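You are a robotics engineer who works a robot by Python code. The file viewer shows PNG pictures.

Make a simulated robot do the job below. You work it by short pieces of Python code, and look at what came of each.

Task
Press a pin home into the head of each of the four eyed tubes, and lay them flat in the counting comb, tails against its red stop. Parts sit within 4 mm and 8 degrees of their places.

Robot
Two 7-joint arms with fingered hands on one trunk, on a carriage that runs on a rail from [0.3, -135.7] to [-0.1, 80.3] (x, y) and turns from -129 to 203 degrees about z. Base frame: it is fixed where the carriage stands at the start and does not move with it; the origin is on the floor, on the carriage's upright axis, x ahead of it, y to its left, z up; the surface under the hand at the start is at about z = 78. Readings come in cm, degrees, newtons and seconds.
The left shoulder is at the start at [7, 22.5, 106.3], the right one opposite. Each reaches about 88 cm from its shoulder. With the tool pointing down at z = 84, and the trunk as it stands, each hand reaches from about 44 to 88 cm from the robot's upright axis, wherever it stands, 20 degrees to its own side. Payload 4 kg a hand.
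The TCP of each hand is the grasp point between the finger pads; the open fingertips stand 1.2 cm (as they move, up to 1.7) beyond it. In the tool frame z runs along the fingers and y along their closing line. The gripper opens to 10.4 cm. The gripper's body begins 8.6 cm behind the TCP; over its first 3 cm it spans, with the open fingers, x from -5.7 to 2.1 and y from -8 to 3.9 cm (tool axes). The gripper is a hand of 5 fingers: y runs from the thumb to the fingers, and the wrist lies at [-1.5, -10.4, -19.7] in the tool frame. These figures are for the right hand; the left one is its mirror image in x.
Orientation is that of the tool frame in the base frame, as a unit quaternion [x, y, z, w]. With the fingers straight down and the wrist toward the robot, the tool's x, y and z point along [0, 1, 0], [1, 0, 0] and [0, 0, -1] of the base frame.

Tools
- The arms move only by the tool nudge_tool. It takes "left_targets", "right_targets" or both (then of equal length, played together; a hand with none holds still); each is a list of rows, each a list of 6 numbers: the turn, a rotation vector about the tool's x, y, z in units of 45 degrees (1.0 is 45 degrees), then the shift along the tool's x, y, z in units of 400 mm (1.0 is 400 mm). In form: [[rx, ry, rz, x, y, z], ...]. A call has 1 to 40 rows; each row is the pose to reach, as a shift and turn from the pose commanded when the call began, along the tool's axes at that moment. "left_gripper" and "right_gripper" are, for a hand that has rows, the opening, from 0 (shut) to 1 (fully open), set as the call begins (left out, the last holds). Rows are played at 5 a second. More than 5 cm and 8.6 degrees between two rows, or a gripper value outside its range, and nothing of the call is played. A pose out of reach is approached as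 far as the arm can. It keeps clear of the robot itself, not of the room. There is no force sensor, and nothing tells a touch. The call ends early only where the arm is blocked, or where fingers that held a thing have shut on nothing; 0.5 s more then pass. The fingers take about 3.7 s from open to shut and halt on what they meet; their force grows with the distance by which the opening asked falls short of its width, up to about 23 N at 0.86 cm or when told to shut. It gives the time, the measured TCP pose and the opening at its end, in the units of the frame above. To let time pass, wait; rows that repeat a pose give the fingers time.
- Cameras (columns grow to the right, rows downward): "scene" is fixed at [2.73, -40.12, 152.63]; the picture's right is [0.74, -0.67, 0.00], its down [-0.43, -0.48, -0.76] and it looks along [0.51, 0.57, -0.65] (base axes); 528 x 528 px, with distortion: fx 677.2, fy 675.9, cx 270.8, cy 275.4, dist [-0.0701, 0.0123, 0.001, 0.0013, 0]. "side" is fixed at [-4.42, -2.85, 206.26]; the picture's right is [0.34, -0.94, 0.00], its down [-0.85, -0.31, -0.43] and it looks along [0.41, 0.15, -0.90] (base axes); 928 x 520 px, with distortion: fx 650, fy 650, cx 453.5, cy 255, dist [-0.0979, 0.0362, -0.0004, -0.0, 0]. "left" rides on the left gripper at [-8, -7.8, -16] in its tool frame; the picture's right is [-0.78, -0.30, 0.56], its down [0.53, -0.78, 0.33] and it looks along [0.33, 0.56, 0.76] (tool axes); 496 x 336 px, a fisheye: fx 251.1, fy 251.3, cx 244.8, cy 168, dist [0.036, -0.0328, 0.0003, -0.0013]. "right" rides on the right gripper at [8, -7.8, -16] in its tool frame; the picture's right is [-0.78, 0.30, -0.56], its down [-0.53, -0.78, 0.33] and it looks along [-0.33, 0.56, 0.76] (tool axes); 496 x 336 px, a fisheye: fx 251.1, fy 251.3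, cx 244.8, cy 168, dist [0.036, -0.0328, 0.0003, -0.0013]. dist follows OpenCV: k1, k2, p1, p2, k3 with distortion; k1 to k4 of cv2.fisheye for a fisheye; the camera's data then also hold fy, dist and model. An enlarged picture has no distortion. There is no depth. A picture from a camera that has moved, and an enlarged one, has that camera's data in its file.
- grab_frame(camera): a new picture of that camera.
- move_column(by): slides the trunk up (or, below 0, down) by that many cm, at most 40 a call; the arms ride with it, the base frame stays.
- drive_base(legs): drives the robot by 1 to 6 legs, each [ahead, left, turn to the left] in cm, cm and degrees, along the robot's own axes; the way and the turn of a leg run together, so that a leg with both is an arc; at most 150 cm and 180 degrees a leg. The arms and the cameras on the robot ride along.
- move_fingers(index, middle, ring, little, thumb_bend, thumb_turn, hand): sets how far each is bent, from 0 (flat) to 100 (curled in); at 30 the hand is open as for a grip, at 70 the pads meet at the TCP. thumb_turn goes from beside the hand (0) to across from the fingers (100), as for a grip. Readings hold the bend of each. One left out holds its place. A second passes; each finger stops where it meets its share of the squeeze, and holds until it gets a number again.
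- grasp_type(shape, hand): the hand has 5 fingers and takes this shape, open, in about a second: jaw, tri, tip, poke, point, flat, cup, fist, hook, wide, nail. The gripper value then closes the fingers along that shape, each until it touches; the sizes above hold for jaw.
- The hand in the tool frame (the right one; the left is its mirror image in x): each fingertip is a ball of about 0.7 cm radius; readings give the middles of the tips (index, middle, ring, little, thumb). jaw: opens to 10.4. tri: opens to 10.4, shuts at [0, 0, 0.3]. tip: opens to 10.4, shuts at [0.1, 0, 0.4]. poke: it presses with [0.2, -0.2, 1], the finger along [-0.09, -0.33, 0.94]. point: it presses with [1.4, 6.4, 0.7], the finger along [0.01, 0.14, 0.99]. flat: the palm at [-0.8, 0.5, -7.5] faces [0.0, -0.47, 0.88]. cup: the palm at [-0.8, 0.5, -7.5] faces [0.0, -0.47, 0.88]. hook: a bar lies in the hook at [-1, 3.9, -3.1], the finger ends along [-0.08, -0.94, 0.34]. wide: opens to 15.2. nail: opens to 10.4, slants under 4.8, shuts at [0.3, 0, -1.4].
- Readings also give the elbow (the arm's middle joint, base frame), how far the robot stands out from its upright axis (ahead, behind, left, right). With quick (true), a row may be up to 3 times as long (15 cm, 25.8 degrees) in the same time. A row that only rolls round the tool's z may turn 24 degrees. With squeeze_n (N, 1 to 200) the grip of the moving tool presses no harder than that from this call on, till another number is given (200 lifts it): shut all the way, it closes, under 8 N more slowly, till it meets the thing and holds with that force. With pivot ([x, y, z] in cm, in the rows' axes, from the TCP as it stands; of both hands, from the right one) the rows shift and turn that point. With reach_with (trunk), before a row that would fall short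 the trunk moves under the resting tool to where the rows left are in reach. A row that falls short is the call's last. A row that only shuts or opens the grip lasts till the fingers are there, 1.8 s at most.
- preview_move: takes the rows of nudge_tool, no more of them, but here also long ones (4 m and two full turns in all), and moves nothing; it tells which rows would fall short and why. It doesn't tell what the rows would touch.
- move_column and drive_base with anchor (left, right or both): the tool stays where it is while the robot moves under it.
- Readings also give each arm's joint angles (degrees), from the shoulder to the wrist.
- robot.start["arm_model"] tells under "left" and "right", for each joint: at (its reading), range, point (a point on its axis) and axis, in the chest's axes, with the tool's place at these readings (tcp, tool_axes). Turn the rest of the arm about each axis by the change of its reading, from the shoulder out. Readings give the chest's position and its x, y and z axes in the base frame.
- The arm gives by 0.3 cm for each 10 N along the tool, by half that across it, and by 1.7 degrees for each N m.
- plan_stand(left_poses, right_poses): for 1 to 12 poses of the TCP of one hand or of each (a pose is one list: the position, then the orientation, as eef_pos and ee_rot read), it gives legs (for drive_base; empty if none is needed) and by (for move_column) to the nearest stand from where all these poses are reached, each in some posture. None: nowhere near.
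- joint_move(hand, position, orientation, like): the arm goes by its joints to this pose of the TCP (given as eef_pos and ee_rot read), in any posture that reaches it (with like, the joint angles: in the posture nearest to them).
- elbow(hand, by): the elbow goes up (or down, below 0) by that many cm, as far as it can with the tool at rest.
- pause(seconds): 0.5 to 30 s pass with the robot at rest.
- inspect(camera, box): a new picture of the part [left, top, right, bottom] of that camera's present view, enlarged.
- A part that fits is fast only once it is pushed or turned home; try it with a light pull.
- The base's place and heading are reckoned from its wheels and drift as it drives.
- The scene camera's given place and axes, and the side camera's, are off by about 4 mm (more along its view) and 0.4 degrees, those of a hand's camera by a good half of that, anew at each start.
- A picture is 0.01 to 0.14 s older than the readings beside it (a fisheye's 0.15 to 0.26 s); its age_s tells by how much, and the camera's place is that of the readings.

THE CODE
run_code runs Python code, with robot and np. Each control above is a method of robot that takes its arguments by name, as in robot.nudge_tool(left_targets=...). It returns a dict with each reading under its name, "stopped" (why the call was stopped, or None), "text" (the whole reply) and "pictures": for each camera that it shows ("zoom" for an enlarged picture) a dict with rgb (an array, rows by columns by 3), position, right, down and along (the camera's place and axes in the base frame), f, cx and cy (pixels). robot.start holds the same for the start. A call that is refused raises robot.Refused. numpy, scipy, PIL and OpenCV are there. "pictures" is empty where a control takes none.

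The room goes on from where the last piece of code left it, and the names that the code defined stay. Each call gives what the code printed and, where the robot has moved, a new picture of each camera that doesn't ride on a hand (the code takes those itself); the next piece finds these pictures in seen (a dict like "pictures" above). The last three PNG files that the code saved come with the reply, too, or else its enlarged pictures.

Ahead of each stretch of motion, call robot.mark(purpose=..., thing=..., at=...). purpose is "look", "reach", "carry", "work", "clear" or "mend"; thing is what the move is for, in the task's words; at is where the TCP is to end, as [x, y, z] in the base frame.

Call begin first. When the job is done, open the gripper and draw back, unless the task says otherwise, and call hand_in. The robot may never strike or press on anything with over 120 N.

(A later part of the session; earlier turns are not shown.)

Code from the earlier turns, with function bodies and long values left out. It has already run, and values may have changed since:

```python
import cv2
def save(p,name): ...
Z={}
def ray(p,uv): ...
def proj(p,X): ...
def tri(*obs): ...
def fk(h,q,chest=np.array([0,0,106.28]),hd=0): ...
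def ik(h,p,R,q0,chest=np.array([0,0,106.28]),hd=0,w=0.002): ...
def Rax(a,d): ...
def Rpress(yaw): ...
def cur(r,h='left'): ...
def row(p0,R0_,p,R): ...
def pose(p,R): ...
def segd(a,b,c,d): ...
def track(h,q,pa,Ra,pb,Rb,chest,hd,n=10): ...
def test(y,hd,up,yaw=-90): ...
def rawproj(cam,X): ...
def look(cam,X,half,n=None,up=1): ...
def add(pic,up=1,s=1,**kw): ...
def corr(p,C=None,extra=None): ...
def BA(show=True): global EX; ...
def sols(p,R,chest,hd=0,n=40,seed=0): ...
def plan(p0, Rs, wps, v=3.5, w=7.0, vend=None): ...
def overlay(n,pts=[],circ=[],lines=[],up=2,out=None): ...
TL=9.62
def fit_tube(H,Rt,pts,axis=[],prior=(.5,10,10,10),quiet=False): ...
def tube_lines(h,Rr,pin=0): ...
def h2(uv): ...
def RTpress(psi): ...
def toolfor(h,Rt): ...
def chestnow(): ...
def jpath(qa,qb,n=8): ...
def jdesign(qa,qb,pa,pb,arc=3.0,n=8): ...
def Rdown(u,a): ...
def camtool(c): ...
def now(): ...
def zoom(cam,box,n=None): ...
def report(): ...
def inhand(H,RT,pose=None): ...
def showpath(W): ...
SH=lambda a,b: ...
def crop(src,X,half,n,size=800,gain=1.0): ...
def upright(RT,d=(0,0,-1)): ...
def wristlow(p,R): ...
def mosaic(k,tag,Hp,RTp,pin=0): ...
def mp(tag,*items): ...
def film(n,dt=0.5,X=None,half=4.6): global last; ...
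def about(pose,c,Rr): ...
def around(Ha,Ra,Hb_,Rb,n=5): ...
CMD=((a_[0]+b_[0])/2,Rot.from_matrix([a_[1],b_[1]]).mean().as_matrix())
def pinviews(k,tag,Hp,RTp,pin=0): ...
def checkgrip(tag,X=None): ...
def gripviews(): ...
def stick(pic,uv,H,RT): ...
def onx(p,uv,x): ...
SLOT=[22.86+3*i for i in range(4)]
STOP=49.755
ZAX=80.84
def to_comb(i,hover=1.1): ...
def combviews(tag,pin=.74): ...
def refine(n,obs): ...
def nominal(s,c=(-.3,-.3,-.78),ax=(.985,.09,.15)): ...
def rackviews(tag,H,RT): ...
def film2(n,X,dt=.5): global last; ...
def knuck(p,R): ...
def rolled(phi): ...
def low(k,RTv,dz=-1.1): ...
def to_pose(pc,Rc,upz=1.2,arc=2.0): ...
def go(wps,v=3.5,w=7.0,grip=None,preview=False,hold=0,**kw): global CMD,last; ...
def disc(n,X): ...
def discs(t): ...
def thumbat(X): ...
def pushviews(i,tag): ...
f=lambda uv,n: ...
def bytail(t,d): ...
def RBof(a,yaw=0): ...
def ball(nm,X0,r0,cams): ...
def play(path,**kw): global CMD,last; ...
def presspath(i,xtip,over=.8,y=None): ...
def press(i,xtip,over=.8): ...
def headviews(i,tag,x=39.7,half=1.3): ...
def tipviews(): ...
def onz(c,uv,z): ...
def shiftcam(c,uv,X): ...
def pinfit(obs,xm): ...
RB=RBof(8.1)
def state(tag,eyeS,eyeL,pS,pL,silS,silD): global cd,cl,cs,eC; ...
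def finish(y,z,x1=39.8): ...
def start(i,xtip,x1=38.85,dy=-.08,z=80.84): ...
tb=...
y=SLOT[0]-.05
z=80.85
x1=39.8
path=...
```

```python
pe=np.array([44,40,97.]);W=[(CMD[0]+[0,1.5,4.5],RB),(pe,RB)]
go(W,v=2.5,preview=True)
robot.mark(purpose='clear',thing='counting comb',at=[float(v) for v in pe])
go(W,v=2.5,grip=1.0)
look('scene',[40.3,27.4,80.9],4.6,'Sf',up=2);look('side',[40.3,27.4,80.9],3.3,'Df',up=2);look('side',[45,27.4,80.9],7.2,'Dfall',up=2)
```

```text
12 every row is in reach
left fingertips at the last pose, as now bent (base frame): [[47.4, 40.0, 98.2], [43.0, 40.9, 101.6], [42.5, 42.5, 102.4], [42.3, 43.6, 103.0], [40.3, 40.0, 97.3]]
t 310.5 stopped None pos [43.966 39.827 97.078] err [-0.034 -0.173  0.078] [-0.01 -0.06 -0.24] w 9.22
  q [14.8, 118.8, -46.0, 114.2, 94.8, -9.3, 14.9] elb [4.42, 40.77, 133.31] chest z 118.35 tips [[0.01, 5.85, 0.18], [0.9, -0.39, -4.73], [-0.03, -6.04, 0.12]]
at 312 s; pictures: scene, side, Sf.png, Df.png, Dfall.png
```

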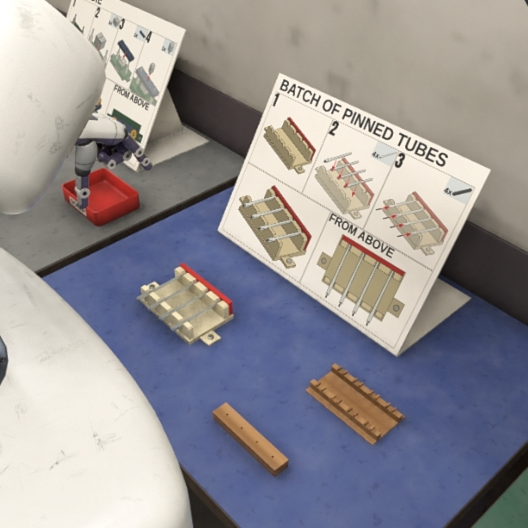

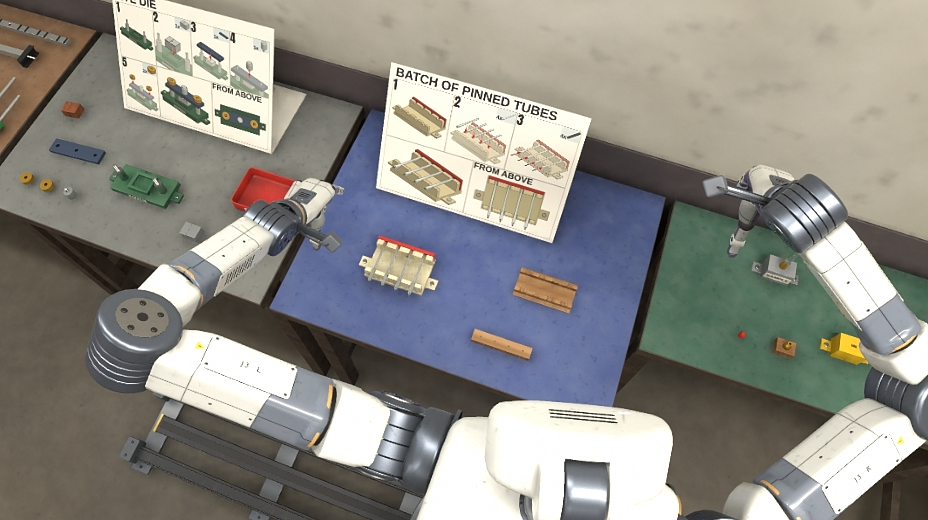

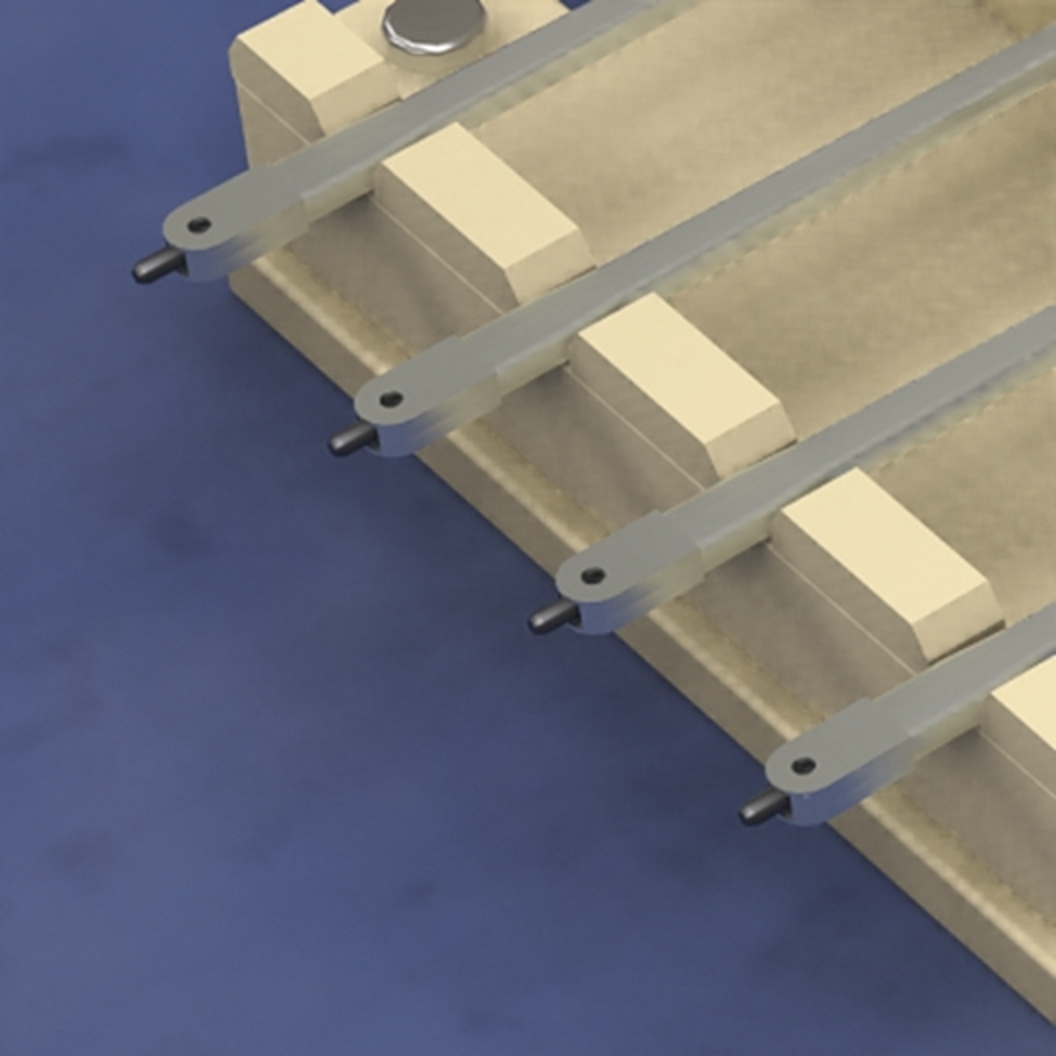

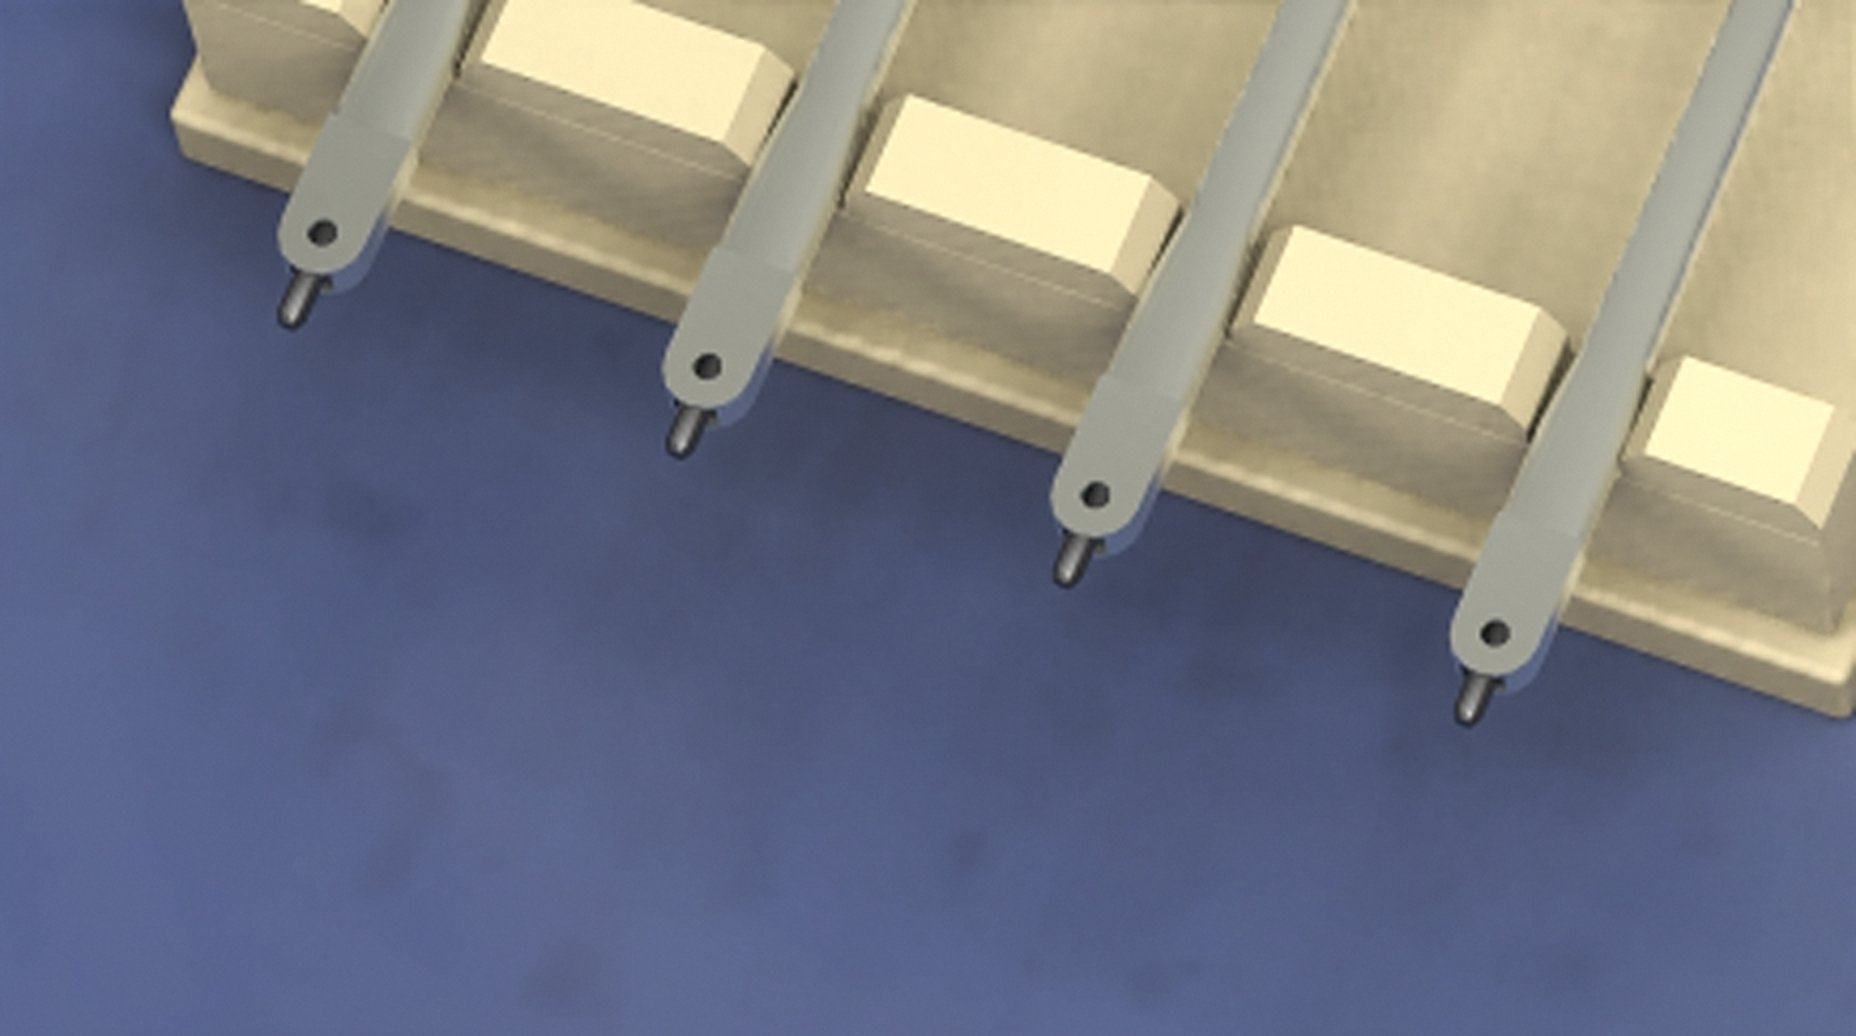

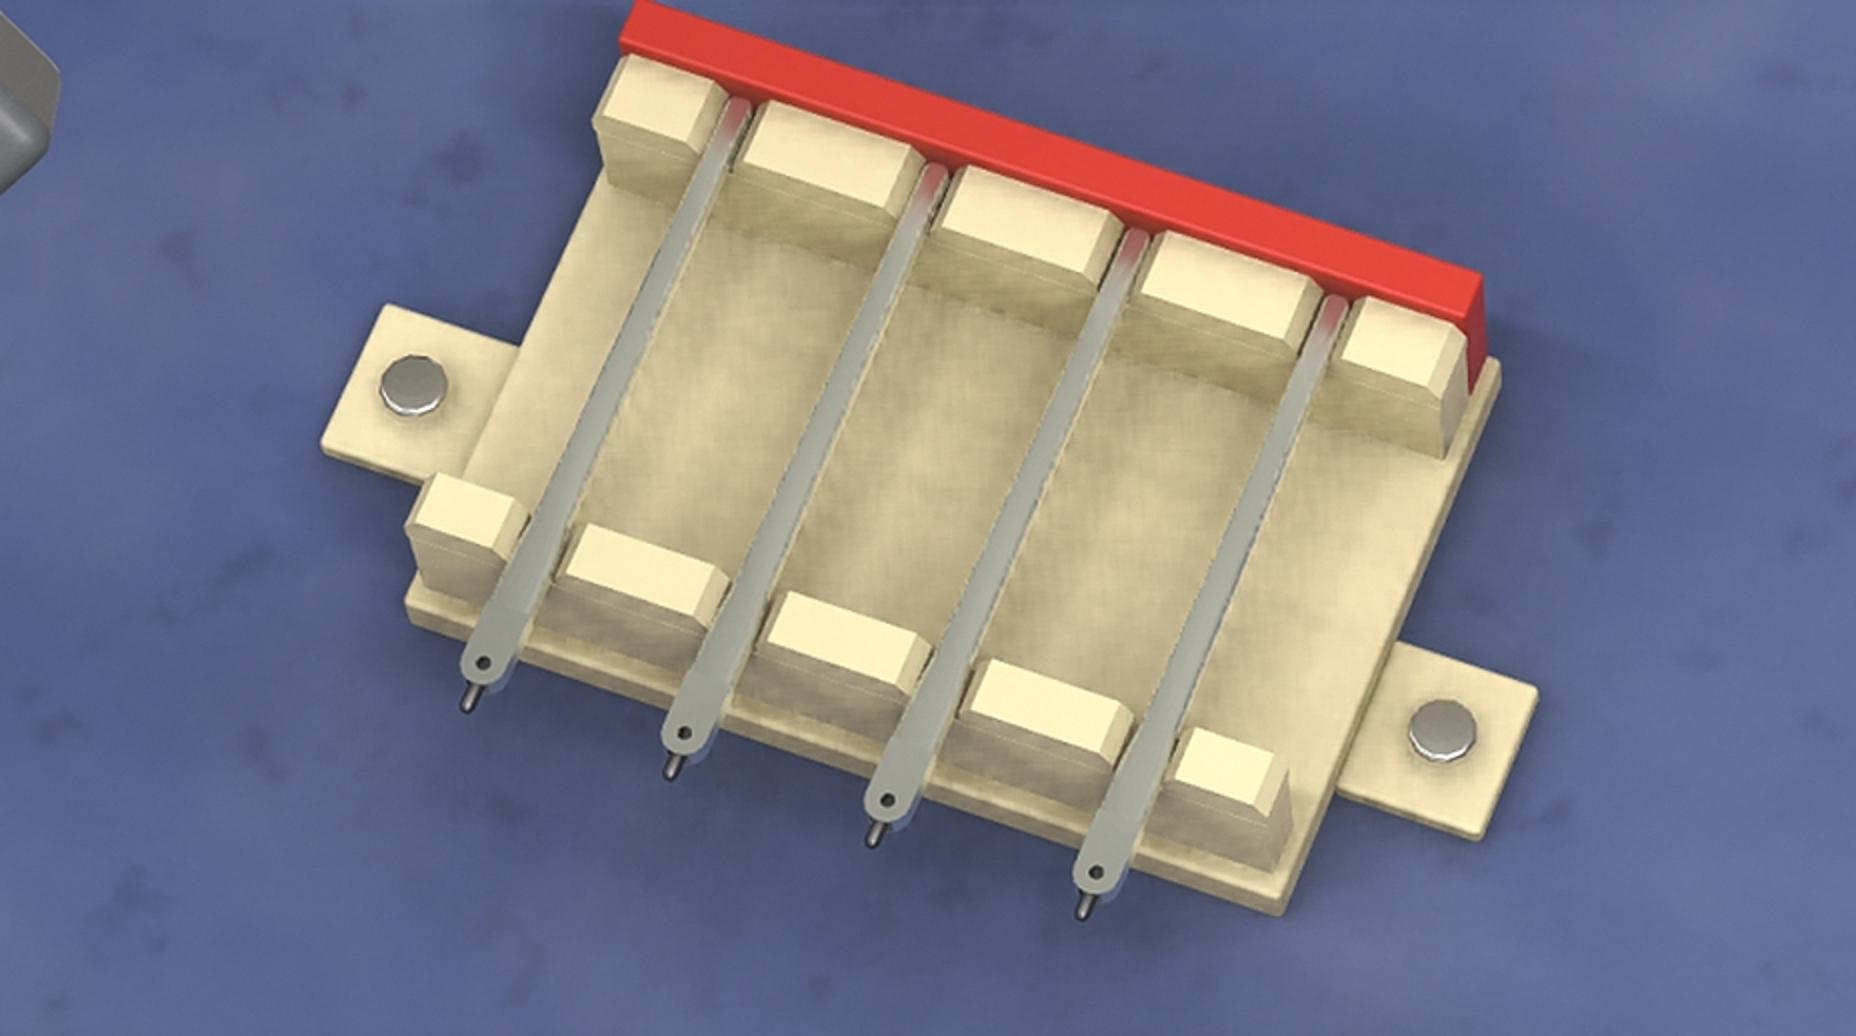

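```python
S_=dict(eye=[(804,766),(593,576),(391,399),(199,225)],tip=[(745,819),(535,628),(336,449),(139,276)]);D_=dict(eye=[(1495,633),(1095,495),(707,366),(322,233)],tip=[(1466,721),(1064,582),(678,453),(288,323)])
for i in range(4):
    e,t=[tri((corr(Z['Sf']),h2(S_[k][i])),(corr(Z['Df']),h2(D_[k][i])))[0] for k in('eye','tip')]
    print('ABCD'[i],'eye off its place',(e-[STOP-TL+.32,SLOT[i],ZAX+.197]).round(3),'pin end',t.round(2),'sticks out',round(e[0]-.32-t[0],3))
Hm,_=cv2.findHomography(np.array([(575,774),(774,836),(975,899),(1176,963),(708,211),(915,275),(1123,339),(1333,402)],float),np.array([(0,9),(0,6),(0,3),(0,0),(9.3,9),(9.3,6),(9.3,3),(9.3,0)],float))
print('card',-cv2.perspectiveTransform(np.array([[(565,816),(764,879),(964,941),(1165,1004)]],float),Hm)[0][:,0]-.32)
```

```text
A eye off its place [ 0.003 -0.029 -0.024] pin end [39.82 22.82 80.82] sticks out 0.315
B eye off its place [ 0.018  0.045 -0.022] pin end [39.85 25.91 80.8 ] sticks out 0.302
C eye off its place [-0.006  0.031 -0.014] pin end [39.83 28.88 80.82] sticks out 0.297
D eye off its place [ 0.013  0.028 -0.011] pin end [39.82 31.9  80.8 ] sticks out 0.332
card [0.408 0.413 0.397 0.392]
at 312 s; pictures: none, as the robot has not moved
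```

Request:
hand_in()

```text
Handed in.
```

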